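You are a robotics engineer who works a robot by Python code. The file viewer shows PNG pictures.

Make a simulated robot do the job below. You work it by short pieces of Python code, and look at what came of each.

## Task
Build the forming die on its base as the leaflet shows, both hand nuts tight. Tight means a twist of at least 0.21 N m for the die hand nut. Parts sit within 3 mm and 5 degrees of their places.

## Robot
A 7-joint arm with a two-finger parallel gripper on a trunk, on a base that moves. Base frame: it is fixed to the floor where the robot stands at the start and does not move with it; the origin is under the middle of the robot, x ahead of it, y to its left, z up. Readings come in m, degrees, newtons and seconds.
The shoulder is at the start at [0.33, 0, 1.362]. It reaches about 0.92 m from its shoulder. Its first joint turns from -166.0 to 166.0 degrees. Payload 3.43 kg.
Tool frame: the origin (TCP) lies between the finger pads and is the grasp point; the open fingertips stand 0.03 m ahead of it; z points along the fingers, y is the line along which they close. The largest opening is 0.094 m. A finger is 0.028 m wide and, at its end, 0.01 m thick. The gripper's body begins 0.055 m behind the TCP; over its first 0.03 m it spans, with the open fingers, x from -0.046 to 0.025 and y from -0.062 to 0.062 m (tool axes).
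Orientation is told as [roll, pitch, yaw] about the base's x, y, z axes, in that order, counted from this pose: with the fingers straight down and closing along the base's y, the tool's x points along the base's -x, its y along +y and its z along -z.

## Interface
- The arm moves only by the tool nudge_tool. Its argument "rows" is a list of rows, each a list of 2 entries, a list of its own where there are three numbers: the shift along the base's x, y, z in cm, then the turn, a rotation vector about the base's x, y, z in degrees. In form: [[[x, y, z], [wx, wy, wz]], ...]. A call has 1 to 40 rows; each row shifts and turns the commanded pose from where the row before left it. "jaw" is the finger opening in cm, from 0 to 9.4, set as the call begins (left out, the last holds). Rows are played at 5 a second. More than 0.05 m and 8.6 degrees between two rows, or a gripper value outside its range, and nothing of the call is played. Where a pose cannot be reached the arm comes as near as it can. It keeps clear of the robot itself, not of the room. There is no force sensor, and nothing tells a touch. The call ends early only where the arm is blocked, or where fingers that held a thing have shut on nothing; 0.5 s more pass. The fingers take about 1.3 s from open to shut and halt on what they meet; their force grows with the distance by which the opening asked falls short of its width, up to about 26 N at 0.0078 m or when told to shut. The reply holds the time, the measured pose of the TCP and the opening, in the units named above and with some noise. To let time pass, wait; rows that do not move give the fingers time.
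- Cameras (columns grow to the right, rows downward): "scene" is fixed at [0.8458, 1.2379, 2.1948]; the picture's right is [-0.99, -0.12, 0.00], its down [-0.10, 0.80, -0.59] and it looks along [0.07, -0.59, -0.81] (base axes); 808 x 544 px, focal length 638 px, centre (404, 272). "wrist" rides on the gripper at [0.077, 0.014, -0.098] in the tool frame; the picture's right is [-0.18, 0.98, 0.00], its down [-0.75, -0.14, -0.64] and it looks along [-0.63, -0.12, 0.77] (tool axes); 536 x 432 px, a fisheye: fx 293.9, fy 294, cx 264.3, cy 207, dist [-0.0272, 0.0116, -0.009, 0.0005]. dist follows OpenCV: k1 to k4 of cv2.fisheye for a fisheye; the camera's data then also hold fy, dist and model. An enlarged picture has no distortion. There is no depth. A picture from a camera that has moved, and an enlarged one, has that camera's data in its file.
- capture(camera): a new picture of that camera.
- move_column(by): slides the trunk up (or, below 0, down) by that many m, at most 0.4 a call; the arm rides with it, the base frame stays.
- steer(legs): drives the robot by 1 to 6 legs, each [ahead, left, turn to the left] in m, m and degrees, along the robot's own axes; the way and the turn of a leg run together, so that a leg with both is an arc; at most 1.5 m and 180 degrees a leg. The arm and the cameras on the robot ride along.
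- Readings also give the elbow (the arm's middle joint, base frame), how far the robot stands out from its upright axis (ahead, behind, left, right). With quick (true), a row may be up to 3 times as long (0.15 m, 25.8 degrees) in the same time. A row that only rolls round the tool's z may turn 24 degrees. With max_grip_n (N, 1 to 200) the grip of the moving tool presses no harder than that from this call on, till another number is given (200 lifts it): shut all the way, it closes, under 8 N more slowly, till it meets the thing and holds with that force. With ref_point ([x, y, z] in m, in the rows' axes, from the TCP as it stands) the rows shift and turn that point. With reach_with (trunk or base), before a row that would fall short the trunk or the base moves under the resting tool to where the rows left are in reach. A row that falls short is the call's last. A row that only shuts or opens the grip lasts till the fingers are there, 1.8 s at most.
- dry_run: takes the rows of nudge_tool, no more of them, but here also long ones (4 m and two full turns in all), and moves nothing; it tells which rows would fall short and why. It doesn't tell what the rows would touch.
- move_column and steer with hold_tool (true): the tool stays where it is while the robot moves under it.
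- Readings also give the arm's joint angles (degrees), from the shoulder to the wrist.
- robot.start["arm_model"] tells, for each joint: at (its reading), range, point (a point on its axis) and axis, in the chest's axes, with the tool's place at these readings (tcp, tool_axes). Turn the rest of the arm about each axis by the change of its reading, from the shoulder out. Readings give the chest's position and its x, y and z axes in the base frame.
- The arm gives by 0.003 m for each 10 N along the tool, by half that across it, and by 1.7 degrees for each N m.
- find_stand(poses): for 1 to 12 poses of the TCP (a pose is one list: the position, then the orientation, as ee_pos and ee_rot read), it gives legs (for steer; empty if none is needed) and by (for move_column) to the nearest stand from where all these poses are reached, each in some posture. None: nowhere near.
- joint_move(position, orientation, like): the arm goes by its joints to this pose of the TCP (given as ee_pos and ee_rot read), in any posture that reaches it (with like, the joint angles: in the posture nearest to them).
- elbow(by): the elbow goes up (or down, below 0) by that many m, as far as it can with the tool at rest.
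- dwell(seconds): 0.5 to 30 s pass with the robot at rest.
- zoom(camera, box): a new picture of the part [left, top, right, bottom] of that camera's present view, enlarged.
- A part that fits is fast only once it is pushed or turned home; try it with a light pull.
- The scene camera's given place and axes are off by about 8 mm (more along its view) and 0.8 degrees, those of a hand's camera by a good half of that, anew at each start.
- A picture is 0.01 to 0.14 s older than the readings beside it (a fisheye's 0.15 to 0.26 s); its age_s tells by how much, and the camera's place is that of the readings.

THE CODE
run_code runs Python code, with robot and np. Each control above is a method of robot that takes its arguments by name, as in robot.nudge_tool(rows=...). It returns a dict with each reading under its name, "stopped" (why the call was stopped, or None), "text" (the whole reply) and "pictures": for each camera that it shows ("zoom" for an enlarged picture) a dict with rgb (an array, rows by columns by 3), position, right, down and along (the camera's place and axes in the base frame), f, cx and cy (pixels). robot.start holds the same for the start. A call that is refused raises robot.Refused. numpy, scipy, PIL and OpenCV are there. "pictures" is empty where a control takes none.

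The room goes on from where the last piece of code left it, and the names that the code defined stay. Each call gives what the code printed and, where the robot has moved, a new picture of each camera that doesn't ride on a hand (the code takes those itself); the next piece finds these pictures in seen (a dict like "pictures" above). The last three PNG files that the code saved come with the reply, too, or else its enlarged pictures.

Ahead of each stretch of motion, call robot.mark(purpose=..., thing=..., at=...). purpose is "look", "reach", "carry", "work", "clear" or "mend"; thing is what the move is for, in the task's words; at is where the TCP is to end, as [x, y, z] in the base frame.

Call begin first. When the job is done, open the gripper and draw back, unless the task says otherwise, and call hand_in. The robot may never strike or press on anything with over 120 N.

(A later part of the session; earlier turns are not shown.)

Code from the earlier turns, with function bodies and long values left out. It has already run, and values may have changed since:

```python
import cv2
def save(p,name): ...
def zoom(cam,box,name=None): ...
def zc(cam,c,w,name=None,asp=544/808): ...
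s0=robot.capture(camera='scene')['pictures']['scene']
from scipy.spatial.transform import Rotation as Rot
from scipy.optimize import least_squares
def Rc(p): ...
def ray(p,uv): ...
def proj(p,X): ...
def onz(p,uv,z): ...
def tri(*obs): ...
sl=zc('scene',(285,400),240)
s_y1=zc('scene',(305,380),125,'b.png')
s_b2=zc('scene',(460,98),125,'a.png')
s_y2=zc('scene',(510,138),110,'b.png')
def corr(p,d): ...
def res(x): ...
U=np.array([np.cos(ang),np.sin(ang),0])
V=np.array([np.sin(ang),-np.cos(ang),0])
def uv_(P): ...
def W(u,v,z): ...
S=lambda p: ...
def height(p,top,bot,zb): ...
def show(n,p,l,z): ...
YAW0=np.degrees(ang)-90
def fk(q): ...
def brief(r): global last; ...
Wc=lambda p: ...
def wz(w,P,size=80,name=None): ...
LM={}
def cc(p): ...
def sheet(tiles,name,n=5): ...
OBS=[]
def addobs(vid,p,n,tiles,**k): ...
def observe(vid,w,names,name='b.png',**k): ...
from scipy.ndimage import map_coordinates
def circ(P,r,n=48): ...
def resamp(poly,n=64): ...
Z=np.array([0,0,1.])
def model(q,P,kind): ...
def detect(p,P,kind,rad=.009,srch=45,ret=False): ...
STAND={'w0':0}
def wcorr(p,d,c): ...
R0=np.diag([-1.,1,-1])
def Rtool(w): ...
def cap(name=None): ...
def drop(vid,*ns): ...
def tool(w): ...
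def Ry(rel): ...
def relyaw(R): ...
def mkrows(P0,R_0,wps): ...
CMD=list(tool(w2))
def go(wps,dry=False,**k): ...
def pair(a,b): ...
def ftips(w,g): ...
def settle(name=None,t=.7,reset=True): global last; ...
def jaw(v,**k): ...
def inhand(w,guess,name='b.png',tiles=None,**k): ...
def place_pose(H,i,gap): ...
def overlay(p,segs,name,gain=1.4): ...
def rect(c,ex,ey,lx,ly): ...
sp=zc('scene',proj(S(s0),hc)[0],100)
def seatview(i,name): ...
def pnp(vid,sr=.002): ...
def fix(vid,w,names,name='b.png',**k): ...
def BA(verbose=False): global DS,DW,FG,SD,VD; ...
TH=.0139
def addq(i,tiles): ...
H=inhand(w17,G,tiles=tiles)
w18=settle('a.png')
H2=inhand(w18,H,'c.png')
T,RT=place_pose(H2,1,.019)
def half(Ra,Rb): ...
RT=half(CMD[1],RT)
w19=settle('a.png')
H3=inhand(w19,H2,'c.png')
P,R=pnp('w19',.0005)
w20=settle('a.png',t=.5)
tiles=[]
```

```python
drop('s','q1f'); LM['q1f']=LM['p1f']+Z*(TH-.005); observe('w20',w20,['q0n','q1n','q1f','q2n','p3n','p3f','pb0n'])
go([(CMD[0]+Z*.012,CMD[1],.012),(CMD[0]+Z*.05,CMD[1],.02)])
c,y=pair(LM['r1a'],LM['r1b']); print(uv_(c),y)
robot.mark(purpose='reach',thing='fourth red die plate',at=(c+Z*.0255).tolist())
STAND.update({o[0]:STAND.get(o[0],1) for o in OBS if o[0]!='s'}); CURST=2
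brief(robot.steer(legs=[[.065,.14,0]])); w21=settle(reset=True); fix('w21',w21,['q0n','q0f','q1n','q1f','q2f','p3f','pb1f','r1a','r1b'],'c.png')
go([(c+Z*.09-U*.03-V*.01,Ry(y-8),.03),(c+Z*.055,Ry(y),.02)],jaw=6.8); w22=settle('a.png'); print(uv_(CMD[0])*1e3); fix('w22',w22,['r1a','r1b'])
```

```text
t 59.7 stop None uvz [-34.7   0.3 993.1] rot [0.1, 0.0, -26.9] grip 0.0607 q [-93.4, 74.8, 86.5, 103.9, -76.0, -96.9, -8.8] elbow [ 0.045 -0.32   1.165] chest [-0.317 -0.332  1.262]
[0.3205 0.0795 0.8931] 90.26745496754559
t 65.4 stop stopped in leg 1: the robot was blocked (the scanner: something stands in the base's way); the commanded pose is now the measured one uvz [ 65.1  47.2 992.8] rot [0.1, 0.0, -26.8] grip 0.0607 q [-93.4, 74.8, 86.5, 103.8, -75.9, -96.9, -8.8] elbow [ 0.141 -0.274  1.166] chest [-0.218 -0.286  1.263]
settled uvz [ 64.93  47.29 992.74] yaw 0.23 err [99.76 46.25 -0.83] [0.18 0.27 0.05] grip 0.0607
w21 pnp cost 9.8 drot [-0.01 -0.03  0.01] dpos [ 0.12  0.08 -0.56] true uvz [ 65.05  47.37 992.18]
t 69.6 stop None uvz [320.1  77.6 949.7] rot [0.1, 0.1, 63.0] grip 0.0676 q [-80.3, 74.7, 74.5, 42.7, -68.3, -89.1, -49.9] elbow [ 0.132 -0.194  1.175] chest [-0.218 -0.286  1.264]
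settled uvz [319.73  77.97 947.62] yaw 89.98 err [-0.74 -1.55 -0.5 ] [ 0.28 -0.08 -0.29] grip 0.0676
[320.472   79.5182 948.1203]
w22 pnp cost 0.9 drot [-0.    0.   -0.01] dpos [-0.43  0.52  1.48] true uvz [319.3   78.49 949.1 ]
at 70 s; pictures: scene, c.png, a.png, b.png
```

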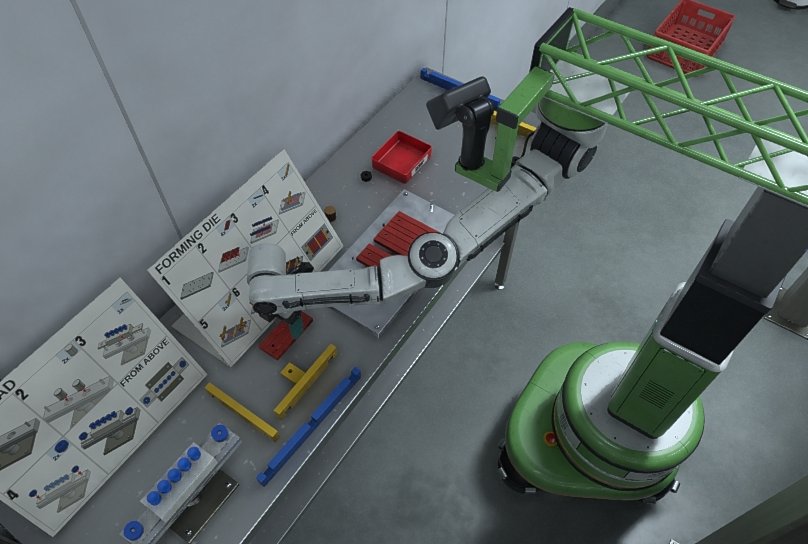

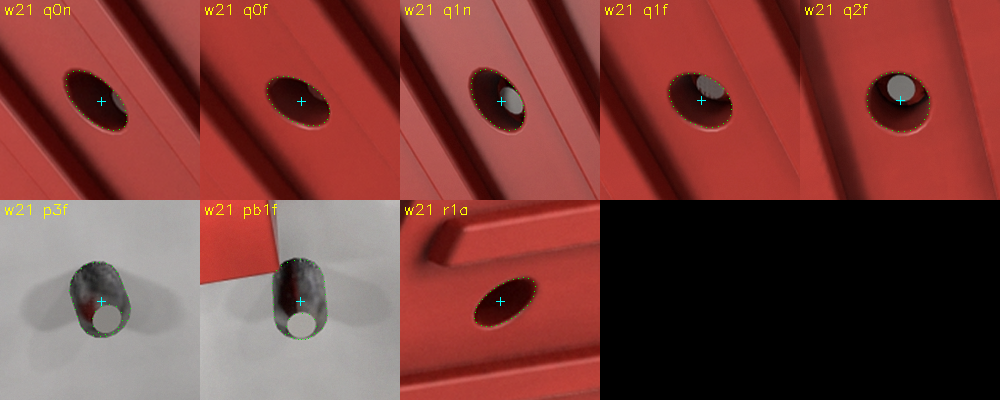

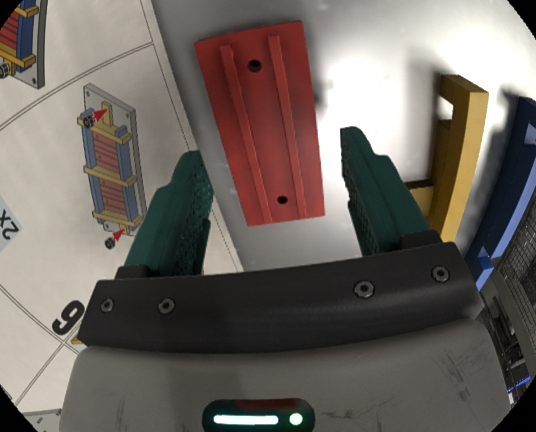

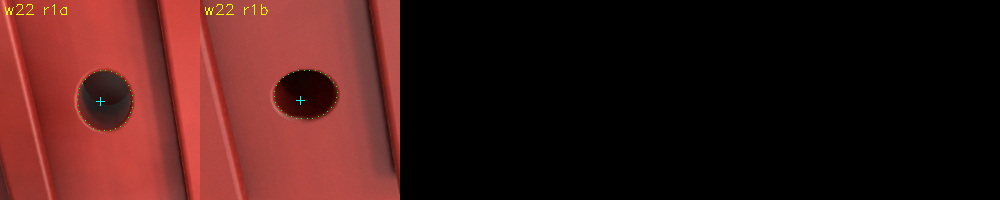

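```python
g=c+Z*.025; RG=half(CMD[1],Ry(y))
go([(g+Z*.012,RG,.02),(g,RG,.006)]); w23=settle(t=.5); P,R=fix('w23',w23,['r1a','r1b']); G=[R.T@(LM[n]-P) for n in('r1a','r1b')]; print(np.array(G)*1e3)
assert .0243<np.mean(G,0)[2]<.0264
jaw(0)
robot.mark(purpose='carry',thing='fourth red die plate',at=place_pose(np.array(G),3,.005)[0].tolist())
w24=settle(t=.5); H=inhand(w24,G); assert abs(last['grip_width']-.0555)<.001
T,RT=place_pose(H,3,.019)
go([(P+Z*.03-V*.004,R,.016),(P+Z*.07-V*.025-U*.02,Ry(y-6),.025),(T+Z*.035+U*.03,Ry(4),.04),(T+Z*.012,RT,.02),(T,RT,.008)]); w25=settle('a.png')
H2=inhand(w25,H,'c.png'); P,R=fix('w25',w25,['q0n','q0f','q1n','q1f','q2n','pb1n','pb0n']); T,RT=place_pose(H2,3,.019); print((uv_(T)-uv_(P))*1e3,relyaw(RT),relyaw(R))
```

```text
t 71.3 stop None uvz [322.   77.9 917.1] rot [-0.2, -0.1, 63.4] grip 0.0676 q [-79.2, 72.3, 74.2, 39.7, -66.8, -85.9, -48.8] elbow [ 0.125 -0.185  1.159] chest [-0.218 -0.286  1.263]
settled uvz [321.68  78.07 917.68] yaw 90.49 err [ 1.21 -1.45 -0.44] [-0.31  0.29  0.38] grip 0.0676
w23 pnp cost 0.5 drot [-0.    0.   -0.01] dpos [-1.09  1.33 -0.18] true uvz [320.59  79.4  917.5 ]
[[ 45.1827   0.1286  24.1646]
 [-44.724   -0.2147  24.592 ]]
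t 73.2 stop None uvz [322.2  77.9 917.2] rot [-0.2, -0.1, 63.4] grip 0.0556 q [-79.1, 72.3, 74.1, 39.6, -66.7, -86.0, -48.7] elbow [ 0.128 -0.186  1.159] chest [-0.218 -0.286  1.264]
settled uvz [321.76  78.28 917.98] yaw 90.46 err [ 1.17 -1.12  0.48] [ 0.01 -0.   -0.03] grip 0.0556
in hand [[45.27, 0.2, 24.16], [-44.63, -0.01, 24.59]] pitch 89.9
t 77.6 stop None uvz [ 96.4   1.3 957.6] rot [0.2, 0.1, -26.7] grip 0.0556 q [-102.2, 71.7, 89.9, 104.9, -72.2, -94.9, -1.8] elbow [ 0.132 -0.327  1.147] chest [-0.217 -0.286  1.263]
settled uvz [ 96.87   1.28 957.01] yaw 0.35 err [1.02 0.21 0.35] [ 0.13  0.05 -0.16] grip 0.0556
in hand [[45.39, 0.11, 24.16], [-44.6, -0.17, 24.59]] pitch 89.99
w25 pnp cost 3.9 drot [-0.01  0.01  0.02] dpos [-0.42  0.18 -0.43] true uvz [ 96.45   1.45 956.58]
[-0.4703 -0.3115  0.0792] 0.563978743607013 0.3756054684982715
at 78 s; pictures: scene, a.png, c.png, b.png
```

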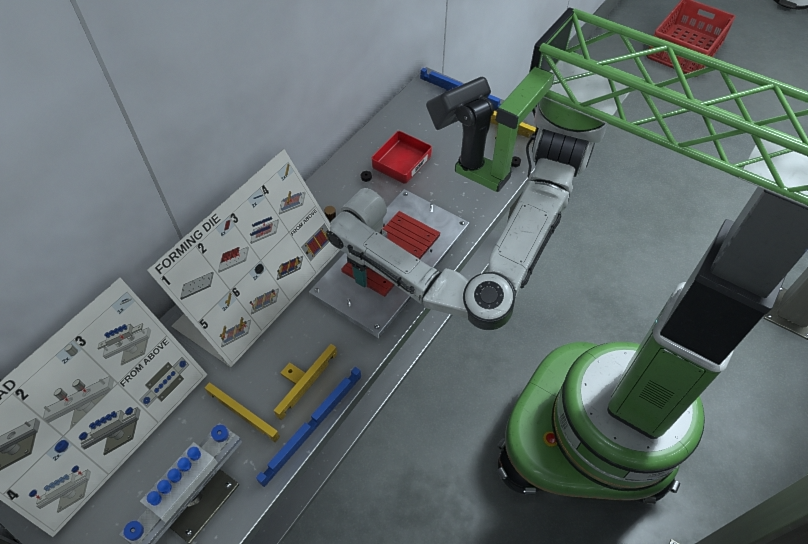

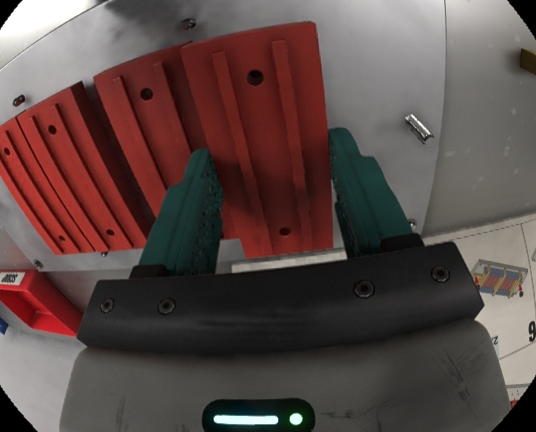

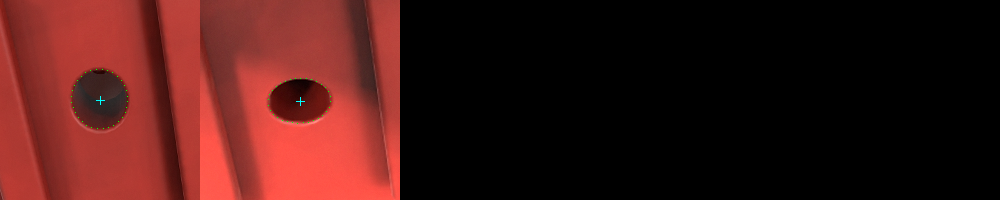

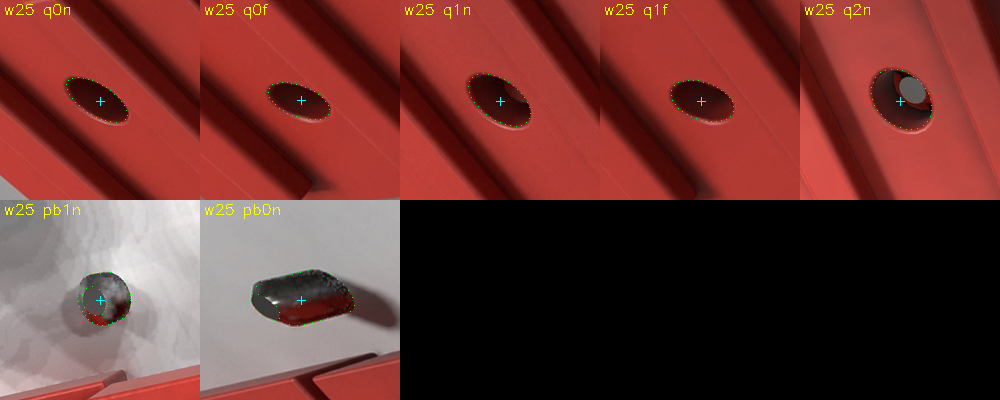

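```python
st25=wz(w25,W(.182,0,.913),80)
T,_=place_pose(H2,3,.015); T2,_=place_pose(H2,3,.0056); RT=half(CMD[1],RT)
go([(T+U*.0002,RT,.004),(T2+U*.0002,RT,.003)]); w26=settle('a.png')
H3=inhand(w26,H2,'c.png'); observe('w26',w26,['q0n','q0f','q1n','q1f','q2n','pb1n','pb0n']); P,R=pnp('w26',.0005); d=(uv_(place_pose(H3,3,0)[0])-uv_(P))*1e3; print(d); seatview(3,'b.png')
```

```text
t 79.5 stop None uvz [ 96.6  -1.5 943.5] rot [0.2, 0.0, -26.6] grip 0.0556 q [-102.5, 70.6, 90.9, 104.5, -70.9, -94.1, -1.4] elbow [ 0.131 -0.33   1.14 ] chest [-0.218 -0.286  1.263]
settled uvz [ 97.6    1.86 944.  ] yaw 0.43 err [1.42 0.72 0.74] [ 0.08  0.02 -0.04] grip 0.0556
in hand [[45.39, 0.11, 24.16], [-44.63, -0.18, 24.59]] pitch 90.03
w26 pnp cost 4.0 drot [-0.01  0.    0.01] dpos [-1.21 -1.2  -0.17] true uvz [ 96.39   0.65 943.83]
[-0.407   0.4697 -6.1708]
at 80 s; pictures: scene, a.png, c.png, b.png
```

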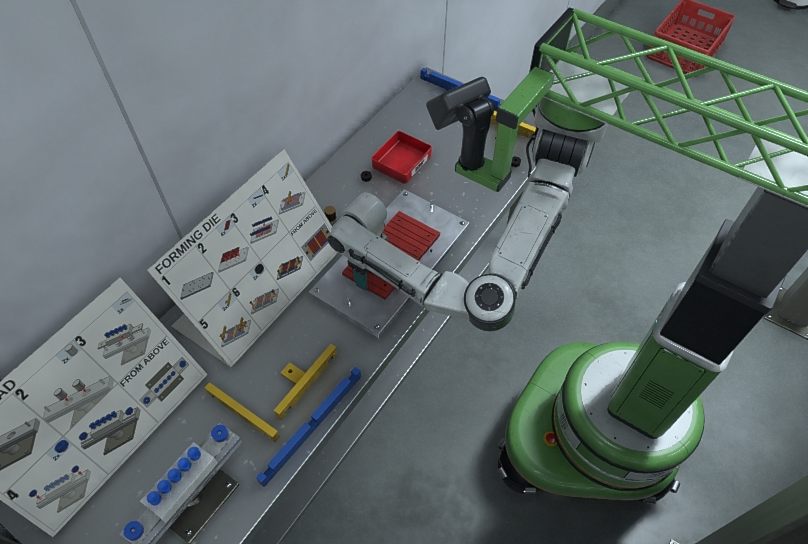

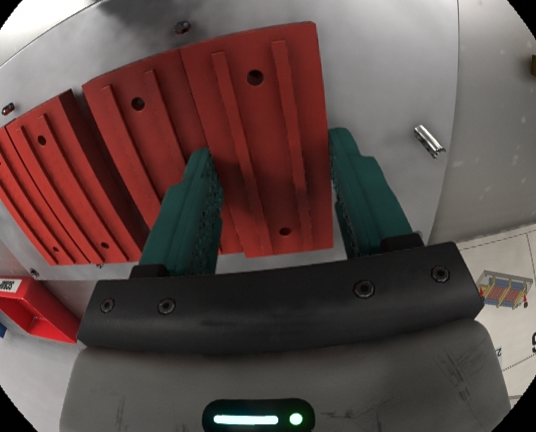

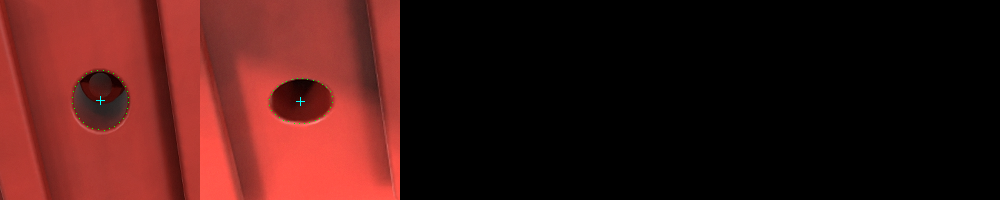

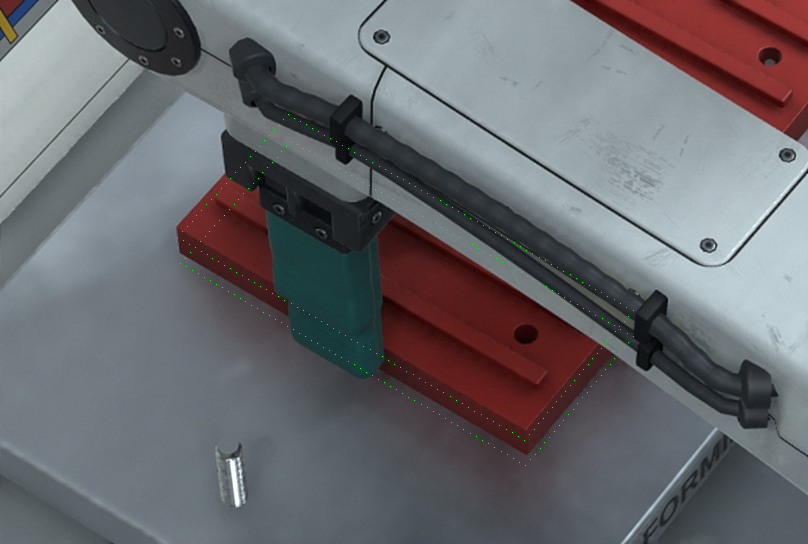

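```python
robot.mark(purpose='clear',thing='fourth red die plate',at=(CMD[0]+Z*.04).tolist()); jaw(6.1); w27=settle(t=.5); seatview(3,'a.png')
def prism(prof,w):
    "edges of an x-z profile extruded across y"
    E=[]
    for (a,b) in zip(prof,prof[1:]+prof[:1]):
        for s_ in(-1,1): E.append([[a[0],s_*w/2,a[1]],[b[0],s_*w/2,b[1]]])
        E.append([[a[0],-w/2,a[1]],[a[0],w/2,a[1]]])
    return E
def shape(kind,d):
    L,w,h,sx,sw,sh=[d[k] for k in('L','w','h','sx','sw','sh')]; xs=[-sx,0,sx] if kind=='blue' else [-sx,sx]
    top,bot=(h,0) if kind=='blue' else (0,h); prof=[(L/2,bot),(-L/2,bot),(-L/2,top)]; cuts=[-L/2]
    for x in xs: prof+=[(x-sw/2,top),(x-sw/2,sh),(x+sw/2,sh),(x+sw/2,top)]; cuts+=[x-sw/2,x+sw/2]
    prof+=[(L/2,top)]; cuts+=[L/2]; E=prism(prof,w)
    B=[[[-L/2,-w/2,min(bot,sh)],[L/2,w/2,max(bot,sh)]]]+[[[a,-w/2,0],[b,w/2,h]] for a,b in zip(cuts[::2],cuts[1::2])]
    if kind=='end':
        tw,tl,t1,hy,hr=[d[k] for k in('tw','tl','t1','hy','hr')]; B.append([[-tw/2,w/2-.001,0],[tw/2,tl,t1]])
        for z in(0,t1):
            q=[[-tw/2,w/2,z],[-tw/2,tl,z],[tw/2,tl,z],[tw/2,w/2,z]]; E+=[[a,b] for a,b in zip(q,q[1:])]
        E+=[[[s_*tw/2,tl,0],[s_*tw/2,tl,t1]] for s_ in(-1,1)]; q=circ([0,hy,t1],hr,24).tolist(); E+=[[a,b] for a,b in zip(q,q[1:]+q[:1])]
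    return np.array(E),np.array(B)
def hidden(o,X,B,eps=.0002):
    d=X-o; hid=np.zeros(len(X),bool)
    for lo,hi in B:
        with np.errstate(all='ignore'): t1=(lo+eps-o)/d; t2=(hi-eps-o)/d
        tn=np.minimum(t1,t2).max(1); tf=np.maximum(t1,t2).min(1); hid|=(tn<tf)&(tn<1)&(tf>0)
    return hid
def gboxes(g): return np.array([[[-.0155,a,-.06],[.0155,b,.031]] for a,b in((g/2-.001,g/2+.012),(-g/2-.012,-g/2+.001))]+[[[-.018,a,-.06],[.018,b,.012]] for a,b in((g/2-.0025,g/2+.018),(-g/2-.018,-g/2+.0025))]+[[[-.03,-.065,-.12],[.026,.065,-.04]]])
def efit(kind,dims,pose,pics,free=(),dof=(0,1,5),srch=(.004,.002,.001,.0007),name=None,grip=None,occ=(),zmin=-1,prior=None):
    "pose=(origin,R); pics: list of (picture, corrected camera); dof: 0-2 shift along part axes, 3-5 turn about them"
    dims=dict(dims); O,Rp=pose; dof=list(dof); free=list(free)
    for it,sr_ in enumerate(srch):
        E,B=shape(kind,dims); ei=[];tt=[]
        for i,(a,b) in enumerate(E):
            l=np.linalg.norm(b-a); n=max(1,int(l/(.0015 if l<.04 else .004))); t=(np.arange(n)+.5)/n
            if l>.004: t=t[(t*l>.0015)&((1-t)*l>.0015)]
            ei+=[i]*len(t); tt+=list(t)
        ei=np.array(ei);tt=np.array(tt)[:,None]; Xl=E[ei,0]*(1-tt)+E[ei,1]*tt; Dl=E[ei,1]-E[ei,0]; Dl/=np.linalg.norm(Dl,axis=1)[:,None]; X=O+Xl@Rp.T; M=[]
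        for p,q in pics:
            o=q['position']; ok=~hidden((o-O)@Rp,Xl,B)&(((X-o)@q['along'])>.02)&(Xl[:,2]>zmin)
            if grip: ok&=~hidden((o-grip[0])@grip[1],(X-grip[0])@grip[1],gboxes(grip[2]))
            for oo,RR,BB in occ: ok&=~hidden((o-oo)@RR,(X-oo)@RR,BB,-.0005)
            a=proj(q,X); tg=proj(q,X+Dl@Rp.T*1e-4)-a; tg/=np.linalg.norm(tg,axis=1)[:,None]+1e-12; nn=np.stack([tg[:,1],-tg[:,0]],1)
            Hh,Ww=p['rgb'].shape[:2]; ok&=(a[:,0]>8)&(a[:,1]>8)&(a[:,0]<Ww-8)&(a[:,1]<Hh-8); idx=np.nonzero(ok)[0]
            rng=np.maximum(2,sr_*q['f']/np.abs((X[idx]-o)@q['along'])); ss=np.linspace(-1,1,61)[None]*rng[:,None]; pp=a[idx,None]+ss[...,None]*nn[idx,None]
            f=cv2.GaussianBlur(p['rgb'].astype(np.float32),(0,0),1.0); gm=0
            for ch in range(3):
                gy,gx=np.gradient(f[...,ch]); co=[pp[...,1],pp[...,0]]
                gm=gm+(map_coordinates(gx,co,order=1)*nn[idx,0:1]+map_coordinates(gy,co,order=1)*nn[idx,1:2])**2
            if len(idx)==0: M.append((q,idx,np.zeros((0,2)),np.zeros((0,2)),np.zeros(0))); continue
            gm=np.sqrt(gm); j=np.argmax(gm,1); k=np.arange(len(idx)); good=(gm[k,j]>2.5)&(j>0)&(j<60)
            M.append((q,idx[good],pp[k,j][good],nn[idx][good],(np.abs((X[idx]-o)@q['along'])/q['f'])[good]))
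        def app(x):
            v=np.zeros(6); v[dof]=x[:len(dof)]; d2=dict(dims); d2.update({k:dims[k]+e for k,e in zip(free,x[len(dof):])}); return O+Rp@v[:3],Rp@Rot.from_rotvec(v[3:]).as_matrix(),d2
        def res(x):
            O2,R2,d2=app(x); E2=shape(kind,d2)[0] if free else E; X2=O2+(E2[ei,0]*(1-tt)+E2[ei,1]*tt)@R2.T
            r=[((proj(q,X2[i])-m)*n).sum(1)*sc/.00015 for q,i,m,n,sc in M if len(i)]+[x/.01]
            if prior is not None: r.append(np.r_[(O2-pose[0])@pose[1],Rot.from_matrix(pose[1].T@R2).as_rotvec()]/prior)
            return np.concatenate(r)
        s=least_squares(res,np.zeros(len(dof)+len(free)),x_scale=.001,loss='soft_l1' if it==0 else 'cauchy',f_scale=1.5); O,Rp,dims=app(s.x)
    print(kind,'n',len(s.fun),'med mm %.2f'%(np.median(np.abs(s.fun))*.15),'inl %.2f'%np.mean(np.abs(s.fun)<2.5),'uvz',(uv_(O)*1e3).round(2),'rpy',(Rot.from_matrix(Rp).as_euler('xyz',degrees=True)-[0,0,YAW0]).round(2),{k:round(dims[k]*1e3,2) for k in free})
    if name:
        E,B=shape(kind,dims); X=O+(E[ei,0]*(1-tt)+E[ei,1]*tt)@Rp.T; ims=[]
        for (p,q),m in zip(pics,M):
            im=np.clip(p['rgb']*1.4,0,255).astype(np.uint8)
            if len(m[1]):
                for x,y in proj(q,X[m[1]]): cv2.circle(im,(int(round(x)),int(round(y))),1,(0,255,0),-1)
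            ims.append(np.pad(im,((0,544-im.shape[0]),(0,0),(0,0))))
        save(np.hstack(ims[:3]),name)
    return (O,Rp),dims
def Rz(rel): return Rot.from_euler('z',YAW0+rel,degrees=True).as_matrix()
ZT=LM['r1a'][2]-TH; ZB=LM['p0n'][2]-.005; print(ZT,ZB)
def guess(p,A,B,h):
    a=np.mean([onz(S(p),q,ZT+h) for q in A],0); b=np.mean([onz(S(p),q,ZT+h) for q in B],0); c,y=pair(a,b); return c-Z*h,Rz(y)
DB=dict(L=.306,w=.015,h=.034,sx=.1305,sw=.018,sh=.017); DY=dict(L=.195,w=.015,h=.034,sx=.074,sw=.018,sh=.017,tw=.031,tl=.064,t1=.010,hy=.049,hr=.005)
SP=lambda *ps:[(p,S(p)) for p in ps]
s_b1=[zc('scene',(333,398),125),zc('scene',(285,455),125)]
PB2,DB2=efit('blue',DB,guess(s_b2,[(714,318),(728,300)],[(165,75),(150,92)],.034),SP(s_b2),free=DB)
PB1,DB1=efit('blue',DB,guess(sl,[(640,160),(657,172)],[(308,530),(326,543)],.034),SP(*s_b1),free=DB,name='b.png')
PY1,DY1=efit('end',DY,guess(s_y1,[(240,491),(204,467)],[(571,40),(604,62)],.034),SP(s_y1),free=DY)
PY2,DY2=efit('end',DY,guess(s_y2,[(627,241),(643,216)],[(207,41),(189,64)],.034),SP(s_y2),free=DY,name='c.png')
s_y0=zc('scene',(243,411),125)
PY0,DY0=efit('mid',DY,guess(sl,[(365,396),(380,378)],[(150,213),(135,230)],.034),SP(s_y0),free=DB)
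```

```text
t 81.0 stop None uvz [ 97.   -1.3 943.5] rot [0.1, 0.0, -26.6] grip 0.0605 q [-102.5, 70.6, 90.8, 104.4, -70.9, -94.1, -1.3] elbow [ 0.131 -0.33   1.141] chest [-0.217 -0.286  1.263]
settled uvz [ 97.9    2.07 943.93] yaw 0.45 err [1.72 0.93 0.67] [ 0.06 -0.01 -0.02] grip 0.0605
0.8792361523559836 0.8993690429371329
blue n 456 med mm 0.12 inl 0.92 uvz [-644.59  188.89  879.24] rpy [0.   0.   1.88] {'L': np.float64(308.24), 'w': np.float64(15.52), 'h': np.float64(37.2), 'sx': np.float64(130.43), 'sw': np.float64(17.6), 'sh': np.float64(20.3)}
blue n 602 med mm 0.07 inl 0.97 uvz [ 461.53 -115.47  879.24] rpy [ 0.    0.   87.47] {'L': np.float64(309.44), 'w': np.float64(15.77), 'h': np.float64(33.39), 'sx': np.float64(130.83), 'sw': np.float64(17.66), 'sh': np.float64(16.39)}
end n 375 med mm 0.05 inl 0.99 uvz [390.53 -42.64 879.24] rpy [  0.     0.   -89.73] {'L': np.float64(195.25), 'w': np.float64(15.6), 'h': np.float64(33.04), 'sx': np.float64(73.88), 'sw': np.float64(17.77), 'sh': np.float64(17.17), 'tw': np.float64(31.74), 'tl': np.float64(64.68), 't1': np.float64(9.67), 'hy': np.float64(48.86), 'hr': np.float64(5.09)}
end n 391 med mm 0.08 inl 0.96 uvz [-597.63   -2.86  879.24] rpy [0.   0.   2.64] {'L': np.float64(195.51), 'w': np.float64(15.66), 'h': np.float64(33.16), 'sx': np.float64(73.97), 'sw': np.float64(17.49), 'sh': np.float64(17.14), 'tw': np.float64(31.79), 'tl': np.float64(65.24), 't1': np.float64(9.53), 'hy': np.float64(49.17), 'hr': np.float64(5.07)}
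mid n 321 med mm 0.06 inl 0.94 uvz [526.43  24.83 879.24] rpy [0.   0.   0.35] {'L': np.float64(195.01), 'w': np.float64(15.63), 'h': np.float64(34.07), 'sx': np.float64(73.93), 'sw': np.float64(18.09), 'sh': np.float64(34.21)}
at 82 s; pictures: scene, a.png, b.png, c.png
```

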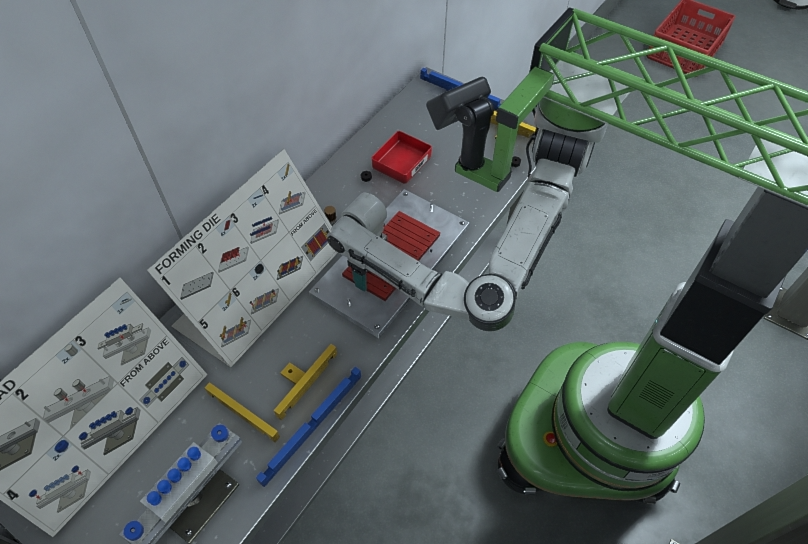

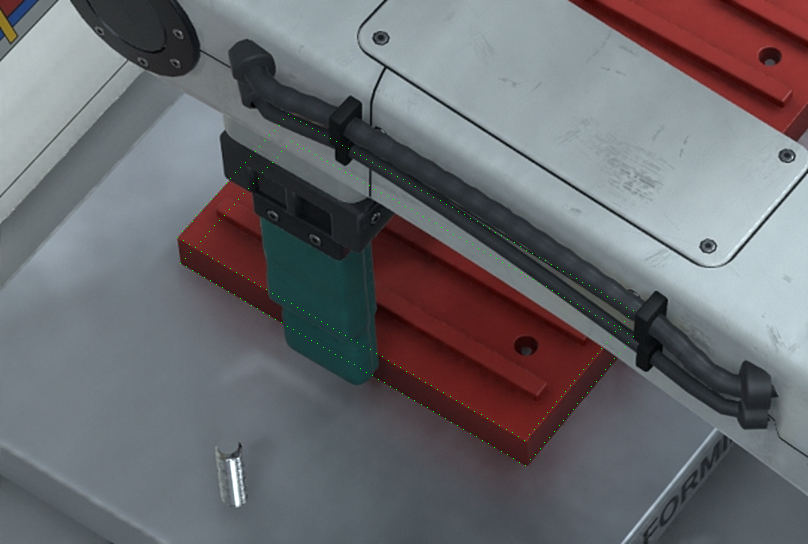

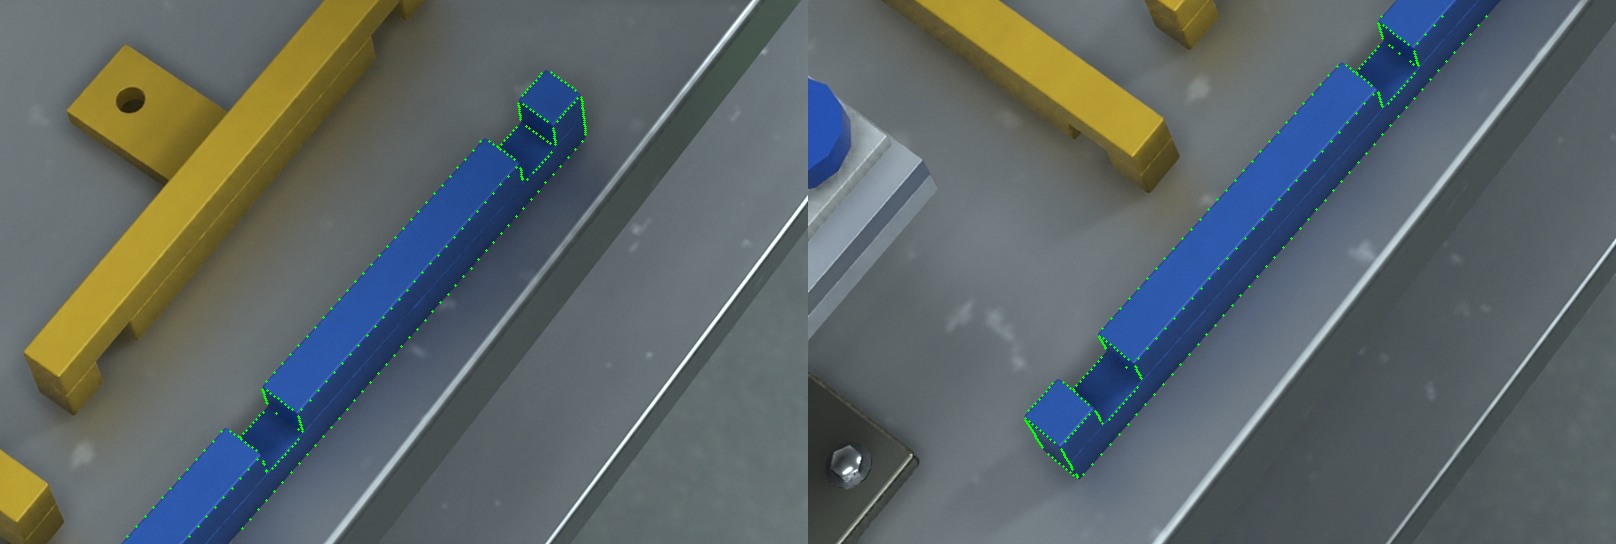

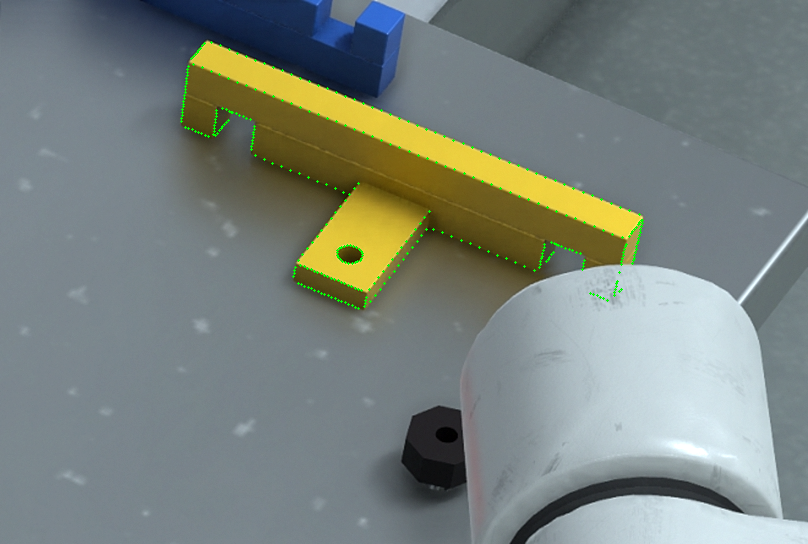

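```python
DB=dict(L=.3094,w=.0157,h=.0337,sx=.1308,sw=.0176,sh=.0164); DY=dict(L=.1953,w=.0157,h=.0337,sx=.0739,sw=.0176,sh=.0174,tw=.0318,tl=.0649,t1=.0099,hy=.049,hr=.00505)
PB2,_=efit('blue',DB,guess(s_b2,[(714,318),(728,300)],[(165,75),(150,92)],.034),SP(s_b2),zmin=.003,srch=(.002,.001,.001))
PB1,_=efit('blue',DB,PB1,SP(*s_b1),zmin=.003,srch=(.002,.001)); PY1,_=efit('end',DY,PY1,SP(s_y1),zmin=.003,srch=(.002,.001)); PY2,_=efit('end',DY,PY2,SP(s_y2),zmin=.003,srch=(.002,.001)); PY0,_=efit('mid',DY,PY0,SP(s_y0),zmin=.003,srch=(.002,.001))
def pyaw(Pp): return Rot.from_matrix(Pp[1]).as_euler('xyz',degrees=True)[2]-YAW0
g=PB2[0]+Z*(.03+.0165); y=pyaw(PB2); P=CMD[0]
robot.mark(purpose='reach',thing='first blue rail',at=g.tolist())
wp=[(P+Z*.012,CMD[1],.012),(P+Z*.04,CMD[1],.028),(W(.05,.01,1.005),Ry(y),.03),(g+Z*.075+U*.05-V*.015,Ry(y),.046),(g+Z*.035,Ry(y),.022)]
go(wp,dry=True); go(wp[:2]); go(wp[2:],jaw=3.6); w28=settle('a.png')
def wpics(w,pose,pts,size=110):
    out=[]
    for q in pts:
        X=pose[0]+pose[1]@np.array(q,float); p=wz(w,X,size); out.append((p,Wc(p)))
    return out
pcs=wpics(w28,PB2,[(-.05,0,.034),(0,0,.03),(.13,0,.03)])
Q,_=efit('blue',DB,PB2,pcs,dof=(0,1,2,5),name='b.png',grip=tool(w28)+(last['grip_width'],),zmin=.003)
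print((uv_(Q[0])-uv_(tool(w28)[0]))*1e3)
sv_=zc('scene',(390,262),190,'c.png')
```

```text
blue n 389 med mm 0.14 inl 0.93 uvz [-648.55  191.03  879.24] rpy [0.   0.   1.87] {}
blue n 492 med mm 0.07 inl 0.96 uvz [ 461.59 -115.57  879.24] rpy [ 0.    0.   87.47] {}
end n 288 med mm 0.07 inl 0.99 uvz [390.63 -42.88 879.24] rpy [  0.     0.   -89.72] {}
end n 288 med mm 0.08 inl 0.96 uvz [-597.07   -3.06  879.24] rpy [0.   0.   2.64] {}
mid n 216 med mm 0.08 inl 0.94 uvz [526.36  24.93 879.24] rpy [0.   0.   0.33] {}
24 every row is in reach
t 82.8 stop None uvz [ 97.3   0.2 982.3] rot [0.2, 0.0, -26.6] grip 0.0607 q [-101.9, 73.9, 87.8, 105.8, -75.0, -96.6, -2.7] elbow [ 0.139 -0.327  1.161] chest [-0.218 -0.286  1.263]
t 87.3 stop None uvz [-646.8  190.9  960. ] rot [0.2, 0.3, -25.1] grip 0.0361 q [15.4, 77.1, 80.0, 46.7, -73.9, -88.5, -62.7] elbow [-0.349  0.055  1.185] chest [-0.218 -0.286  1.263]
settled uvz [-647.95  190.54  959.43] yaw 1.99 err [ 0.6  -0.49 -1.31] [0.12 0.06 0.12] grip 0.0361
blue n 121 med mm 0.07 inl 0.93 uvz [-649.64  190.68  878.85] rpy [0.   0.   2.01] {}
[ -1.6803   0.1413 -80.58  ]
at 88 s; pictures: scene, a.png, b.png, c.png
```

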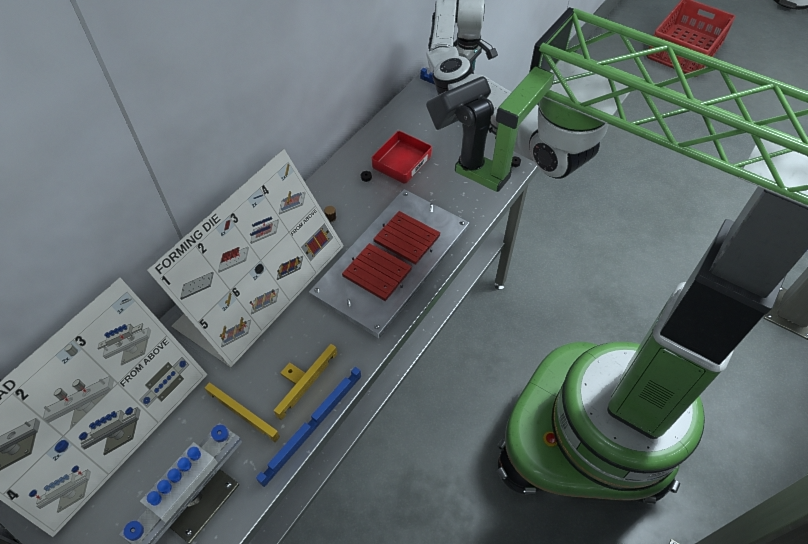

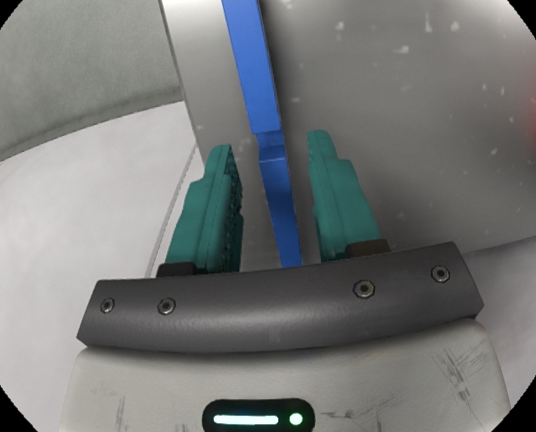

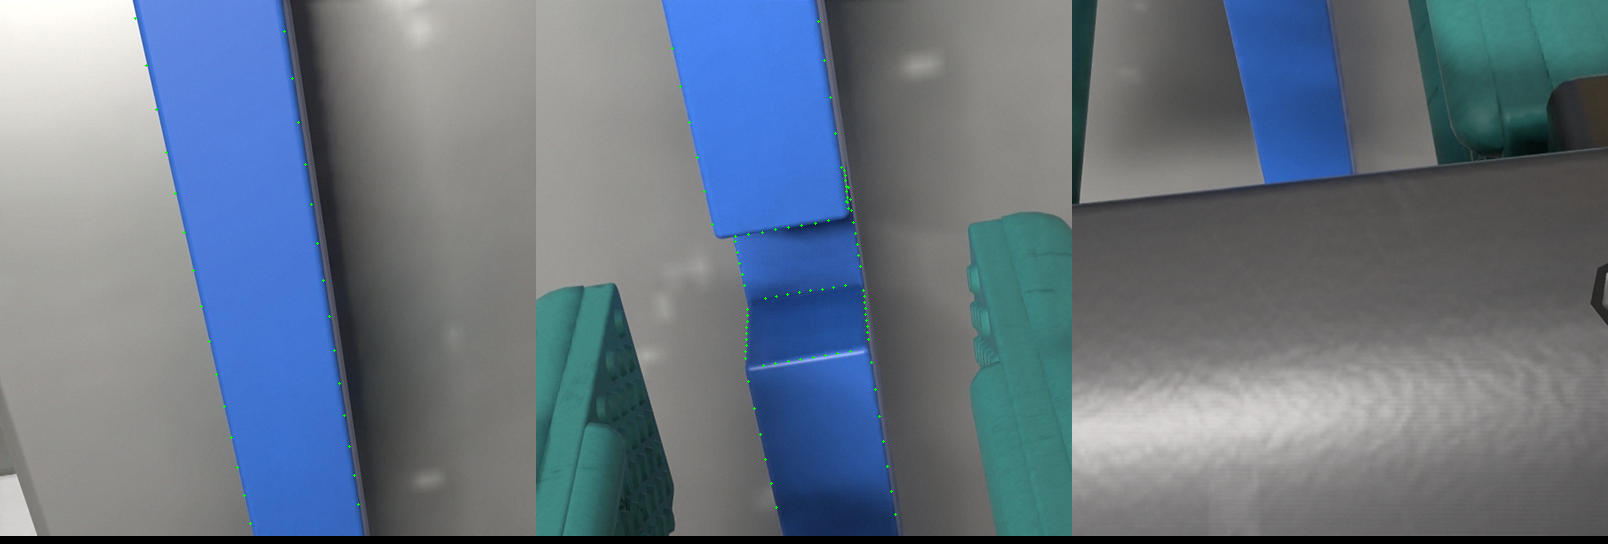

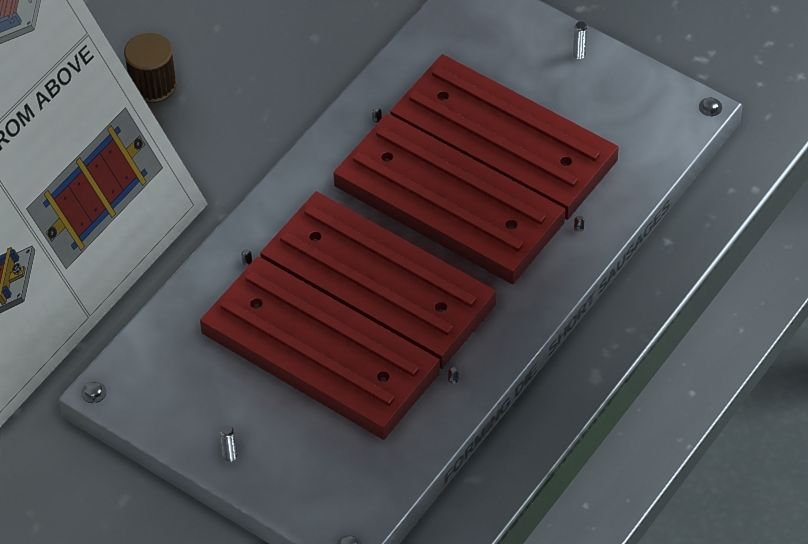

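```python
tiles=[]
for i in range(4): addq(i,tiles)
_m=model; SM=dict(r=.004,rt=.0033,h=.028,hc=.0007)
def model(q,P,kind):
    if kind=='stud':
        top=proj(q,circ(P,SM['rt'])); return [resamp(np.vstack([proj(q,circ(P-Z*SM['h'],SM['r'])),proj(q,circ(P-Z*SM['hc'],SM['r'])),top]),96)+(0,),resamp(top,48)+(0,)]
    return _m(q,P,kind)
s_sL=zc('scene',proj(S(s0),W(.182,0,.913))[0],60); s_sR=zc('scene',proj(S(s0),W(-.178,.002,.913))[0],60)
def relgo(w,X):
    "commanded-frame place of a point measured in picture w"
    return CMD[0]+X-tool(w)[0]
g=relgo(w28,Q[0]+Z*.0465); CMD[1]=tool(w28)[1]; RG=half(CMD[1],Ry(pyaw(Q)))
go([(g+Z*.02,RG,.015),(g,RG,.01)]); jaw(0); w29=settle('a.png',t=.5)
pcs=wpics(w29,Q,[(-.05,0,.034),(0,0,.03),(.04,0,.03)])
Q2,_=efit('blue',DB,Q,pcs,dof=(0,1,2,5),name='b.png',grip=tool(w29)+(last['grip_width'],),zmin=.003)
def totool(w,Q): P,R=tool(w); return R.T@(Q[0]-P),R.T@Q[1]
def fromtool(T,Hh): return T[0]+T[1]@Hh[0],T[1]@Hh[1]
HB=totool(w29,Q2); print(HB[0]*1e3,Rot.from_matrix(R0@HB[1]).as_rotvec(degrees=True))
```

```text
q0n [-0.5  -0.55  0.  ]
q0f [-0.43 -0.5   0.  ]
q1n [ 0.4  -0.06  0.  ]
q1f [ 0.41 -0.1  -0.  ]
q2n [-0.34  0.11  0.  ]
q2f [-0.37  0.02  0.  ]
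q3n [ 0.55 -0.4  -0.  ]
q3f [ 0.51 -0.36  0.  ]
t 89.0 stop None uvz [-649.  190.  926.] rot [0.1, 0.2, -25.1] grip 0.0361 q [16.6, 74.4, 80.0, 43.8, -72.1, -85.6, -61.2] elbow [-0.353  0.049  1.167] chest [-0.218 -0.286  1.263]
t 90.0 stop None uvz [-649.2  189.3  926.7] rot [0.1, 0.2, -25.1] grip 0.0161 q [16.6, 74.4, 80.0, 43.8, -72.1, -85.6, -61.2] elbow [-0.353  0.049  1.167] chest [-0.218 -0.286  1.263]
settled uvz [-650.2   190.53  927.09] yaw 1.99 err [ 0.03 -0.64  0.43] [-0.06  0.02 -0.  ] grip 0.0161
blue n 58 med mm 0.02 inl 1.00 uvz [-649.6   187.2   885.05] rpy [0.   0.   1.81] {}
[ 3.3035  0.6837 42.0385] [-0.0467 -0.0013 -0.1803]
at 91 s; pictures: scene, a.png, b.png
```

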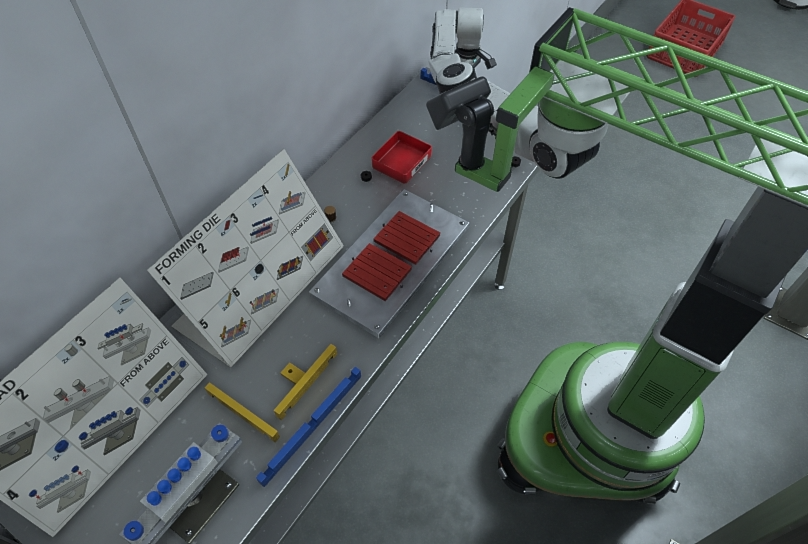

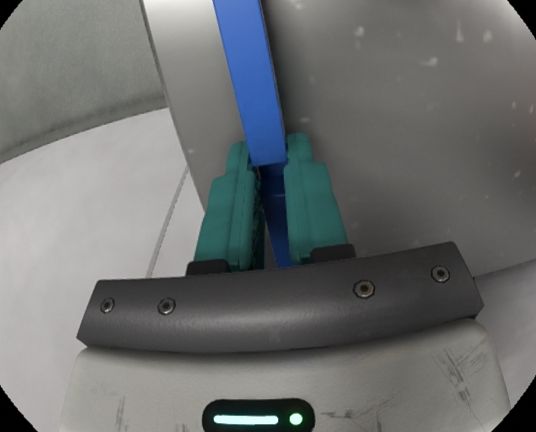

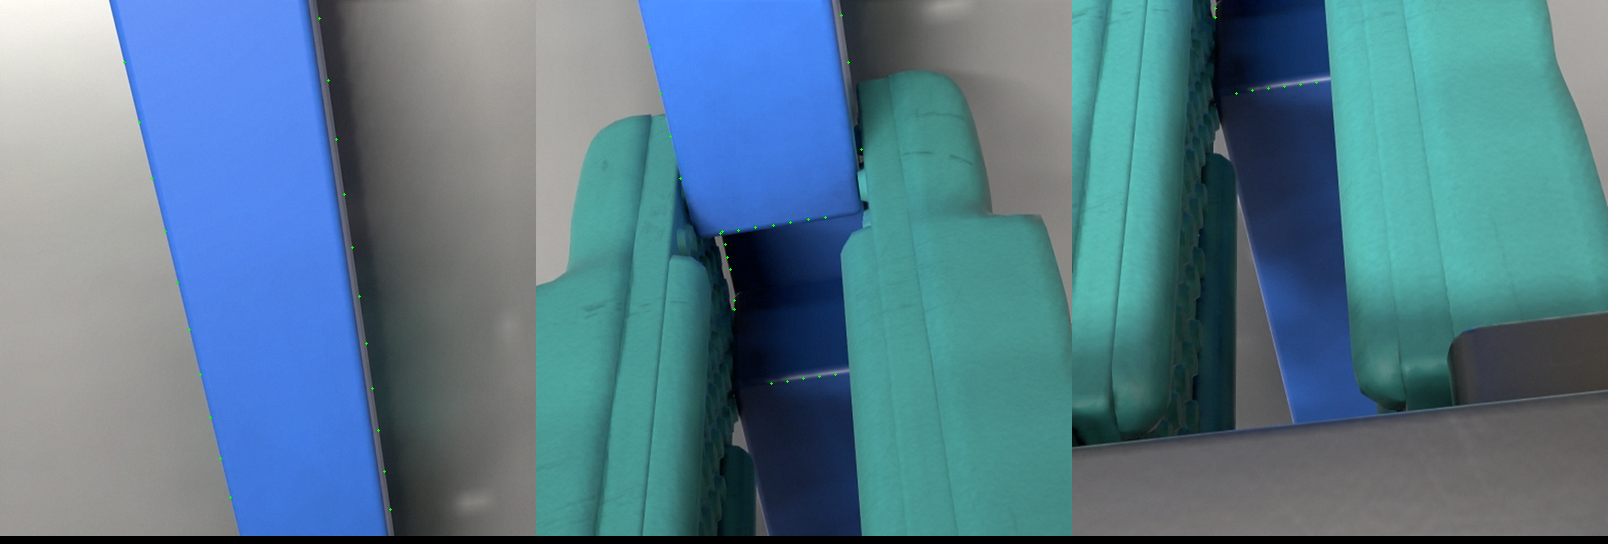

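```python
RH=R0.copy()  # part axes in the tool frame when square in the hand
HB=(np.array([0,0,tool(w29)[0][2]-ZT-.0004]),RH)
Q2,_=efit('blue',DB,fromtool(tool(w29),HB),pcs,dof=(0,),grip=tool(w29)+(last['grip_width'],),zmin=.02,srch=(.002,.001,.0005)); HB=totool(w29,Q2); print(HB[0]*1e3)
def toolfor(Q,Hh): R=Q[1]@Hh[1].T; return Q[0]-R@Hh[0],R
c,y=pair(LM['pb0n'],LM['pb1n']); QF=(c-Z*.005,Rz(y)); T0,RT=toolfor(QF,HB); print(uv_(T0),y)
robot.mark(purpose='carry',thing='first blue rail',at=T0.tolist())
P,R=CMD; T=T0+Z*.02
go([(P+Z*.015,R,.008)]); w30=settle(t=.5)
pcs=wpics(w30,fromtool(tool(w30),HB),[(-.05,0,.034),(0,0,.03)]); Q3,_=efit('blue',DB,fromtool(tool(w30),HB),pcs,dof=(0,),grip=tool(w30)+(last['grip_width'],),zmin=.02,srch=(.002,.001,.0005))
print(totool(w30,Q3)[0]*1e3); assert np.linalg.norm(totool(w30,Q3)[0]-HB[0])<.0006
wp=[(P+Z*.055-V*.003,R,.02),(P+Z*.085-V*.03+U*.03,R,.028),(T+Z*.042-U*.05+V*.01,RT,.04),(T+Z*.018,RT,.02),(T,RT,.009)]
go(wp,dry=True); go(wp); w31=settle('a.png')
P,R=fix('w31',w31,['q0n','q0f','q1n','q1f','q2f','q3f','pb0f','pb1f'],'c.png')
QH=fromtool((P,R),HB); sp=[zc('scene',proj(S(s0),QH[0]+U*du)[0],100) for du in(.085,-.085)]
Q4,_=efit('blue',DB,QH,SP(*sp),dof=(0,1,4,5),name='b.png',grip=(P,R,.016),srch=(.002,.001,.0007)); print('wrist says',uv_(QH[0])*1e3,pyaw(QH),'goal',uv_(QF[0])*1e3,pyaw(QF))
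```

```text
blue n 44 med mm 0.08 inl 0.95 uvz [-650.14  191.34  879.64] rpy [0.05 0.   1.99] {}
[-0.8104 -0.     47.4505]
[ 0.0006 -0.0726  0.9468] 90.36284289843928
t 91.3 stop None uvz [-648.2  189.5  942.3] rot [0.1, 0.2, -25.1] grip 0.0161 q [16.0, 75.3, 79.5, 45.5, -72.2, -87.2, -62.1] elbow [-0.348  0.05   1.177] chest [-0.218 -0.286  1.263]
settled uvz [-649.97  191.45  941.01] yaw 1.85 err [ 0.26  0.28 -0.64] [ 0.07  0.06 -0.15] grip 0.0161
blue n 41 med mm 0.10 inl 1.00 uvz [-649.89  191.53  893.56] rpy [0.09 0.12 1.85] {}
[-0.1801 -0.     47.4505]
Traceback (most recent call last):
  File "code49", line 11, in <module>
    print(totool(w30,Q3)[0]*1e3); assert np.linalg.norm(totool(w30,Q3)[0]-HB[0])<.0006
                                         ^^^^^^^^^^^^^^^^^^^^^^^^^^^^^^^^^^^^^^^^^^^^^
AssertionError
at 92 s; pictures: scene, 409_zoom.png, 410_zoom.png
```

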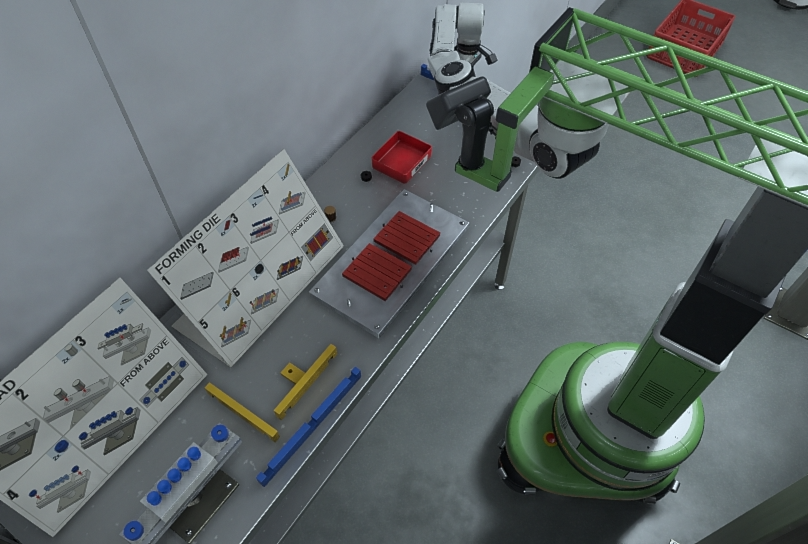

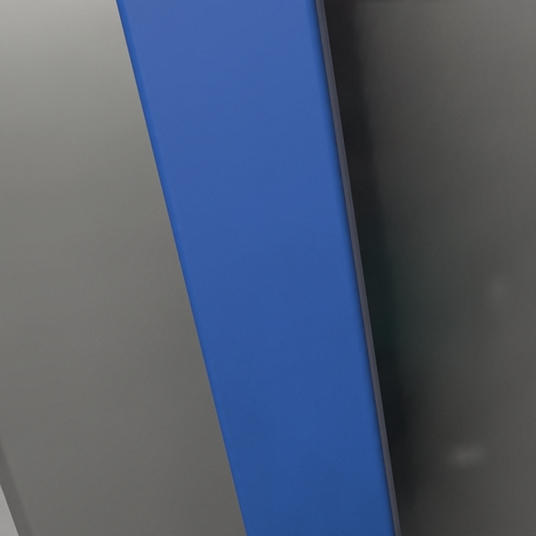

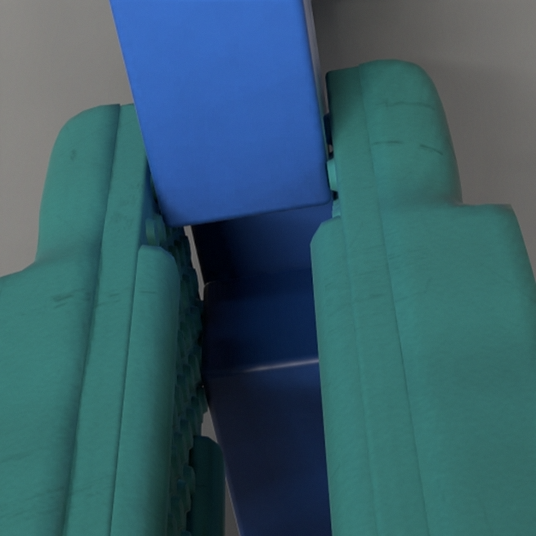

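```python
HB=(np.array([-.0004,0,.0472]),RH); T0,RT=toolfor(QF,HB); T=T0+Z*.02
wp=[(P+Z*.055-V*.003,R,.02),(P+Z*.085-V*.03+U*.03,R,.028),(T+Z*.042-U*.05+V*.01,RT,.04),(T+Z*.018,RT,.02),(T,RT,.009)]
go(wp,dry=True); go(wp); w31=settle('a.png')
P,R=fix('w31',w31,['q0n','q0f','q1n','q1f','q2f','q3f','pb0f','pb1f'],'c.png')
QH=fromtool((P,R),HB); sp=[zc('scene',proj(S(s0),QH[0]+U*du)[0],100) for du in(.085,-.085)]
Q4,_=efit('blue',DB,QH,SP(*sp),dof=(0,1,4,5),name='b.png',grip=(P,R,.016),srch=(.002,.001,.0007)); print('wrist says',uv_(QH[0])*1e3,pyaw(QH),'goal',uv_(QF[0])*1e3,pyaw(QF))
```

```text
27 every row is in reach
t 97.6 stop None uvz [  3.  -73.4 966.3] rot [0.1, 0.0, 63.1] grip 0.0161 q [-110.2, 76.2, 98.1, 127.7, -74.2, -92.3, -107.9] elbow [ 0.13  -0.378  1.169] chest [-0.217 -0.286  1.263]
settled uvz [  3.85 -72.66 966.28] yaw 90.22 err [ 2.87 -0.07 -0.31] [ 0.05  0.07 -0.14] grip 0.0161
w31 pnp cost 4.0 drot [ 0.01 -0.02 -0.  ] dpos [-0.25 -0.12 -0.61] true uvz [  3.6  -72.78 965.66]
blue n 319 med mm 0.06 inl 0.96 uvz [  3.35 -72.7  918.46] rpy [ 0.07 -0.19 90.18] {}
wrist says [  4.0346 -72.8369 918.4614] 90.21743854780344 goal [  1.3823 -72.5896 899.386 ] 90.36284289843931
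at 98 s; pictures: scene, a.png, c.png, b.png
```

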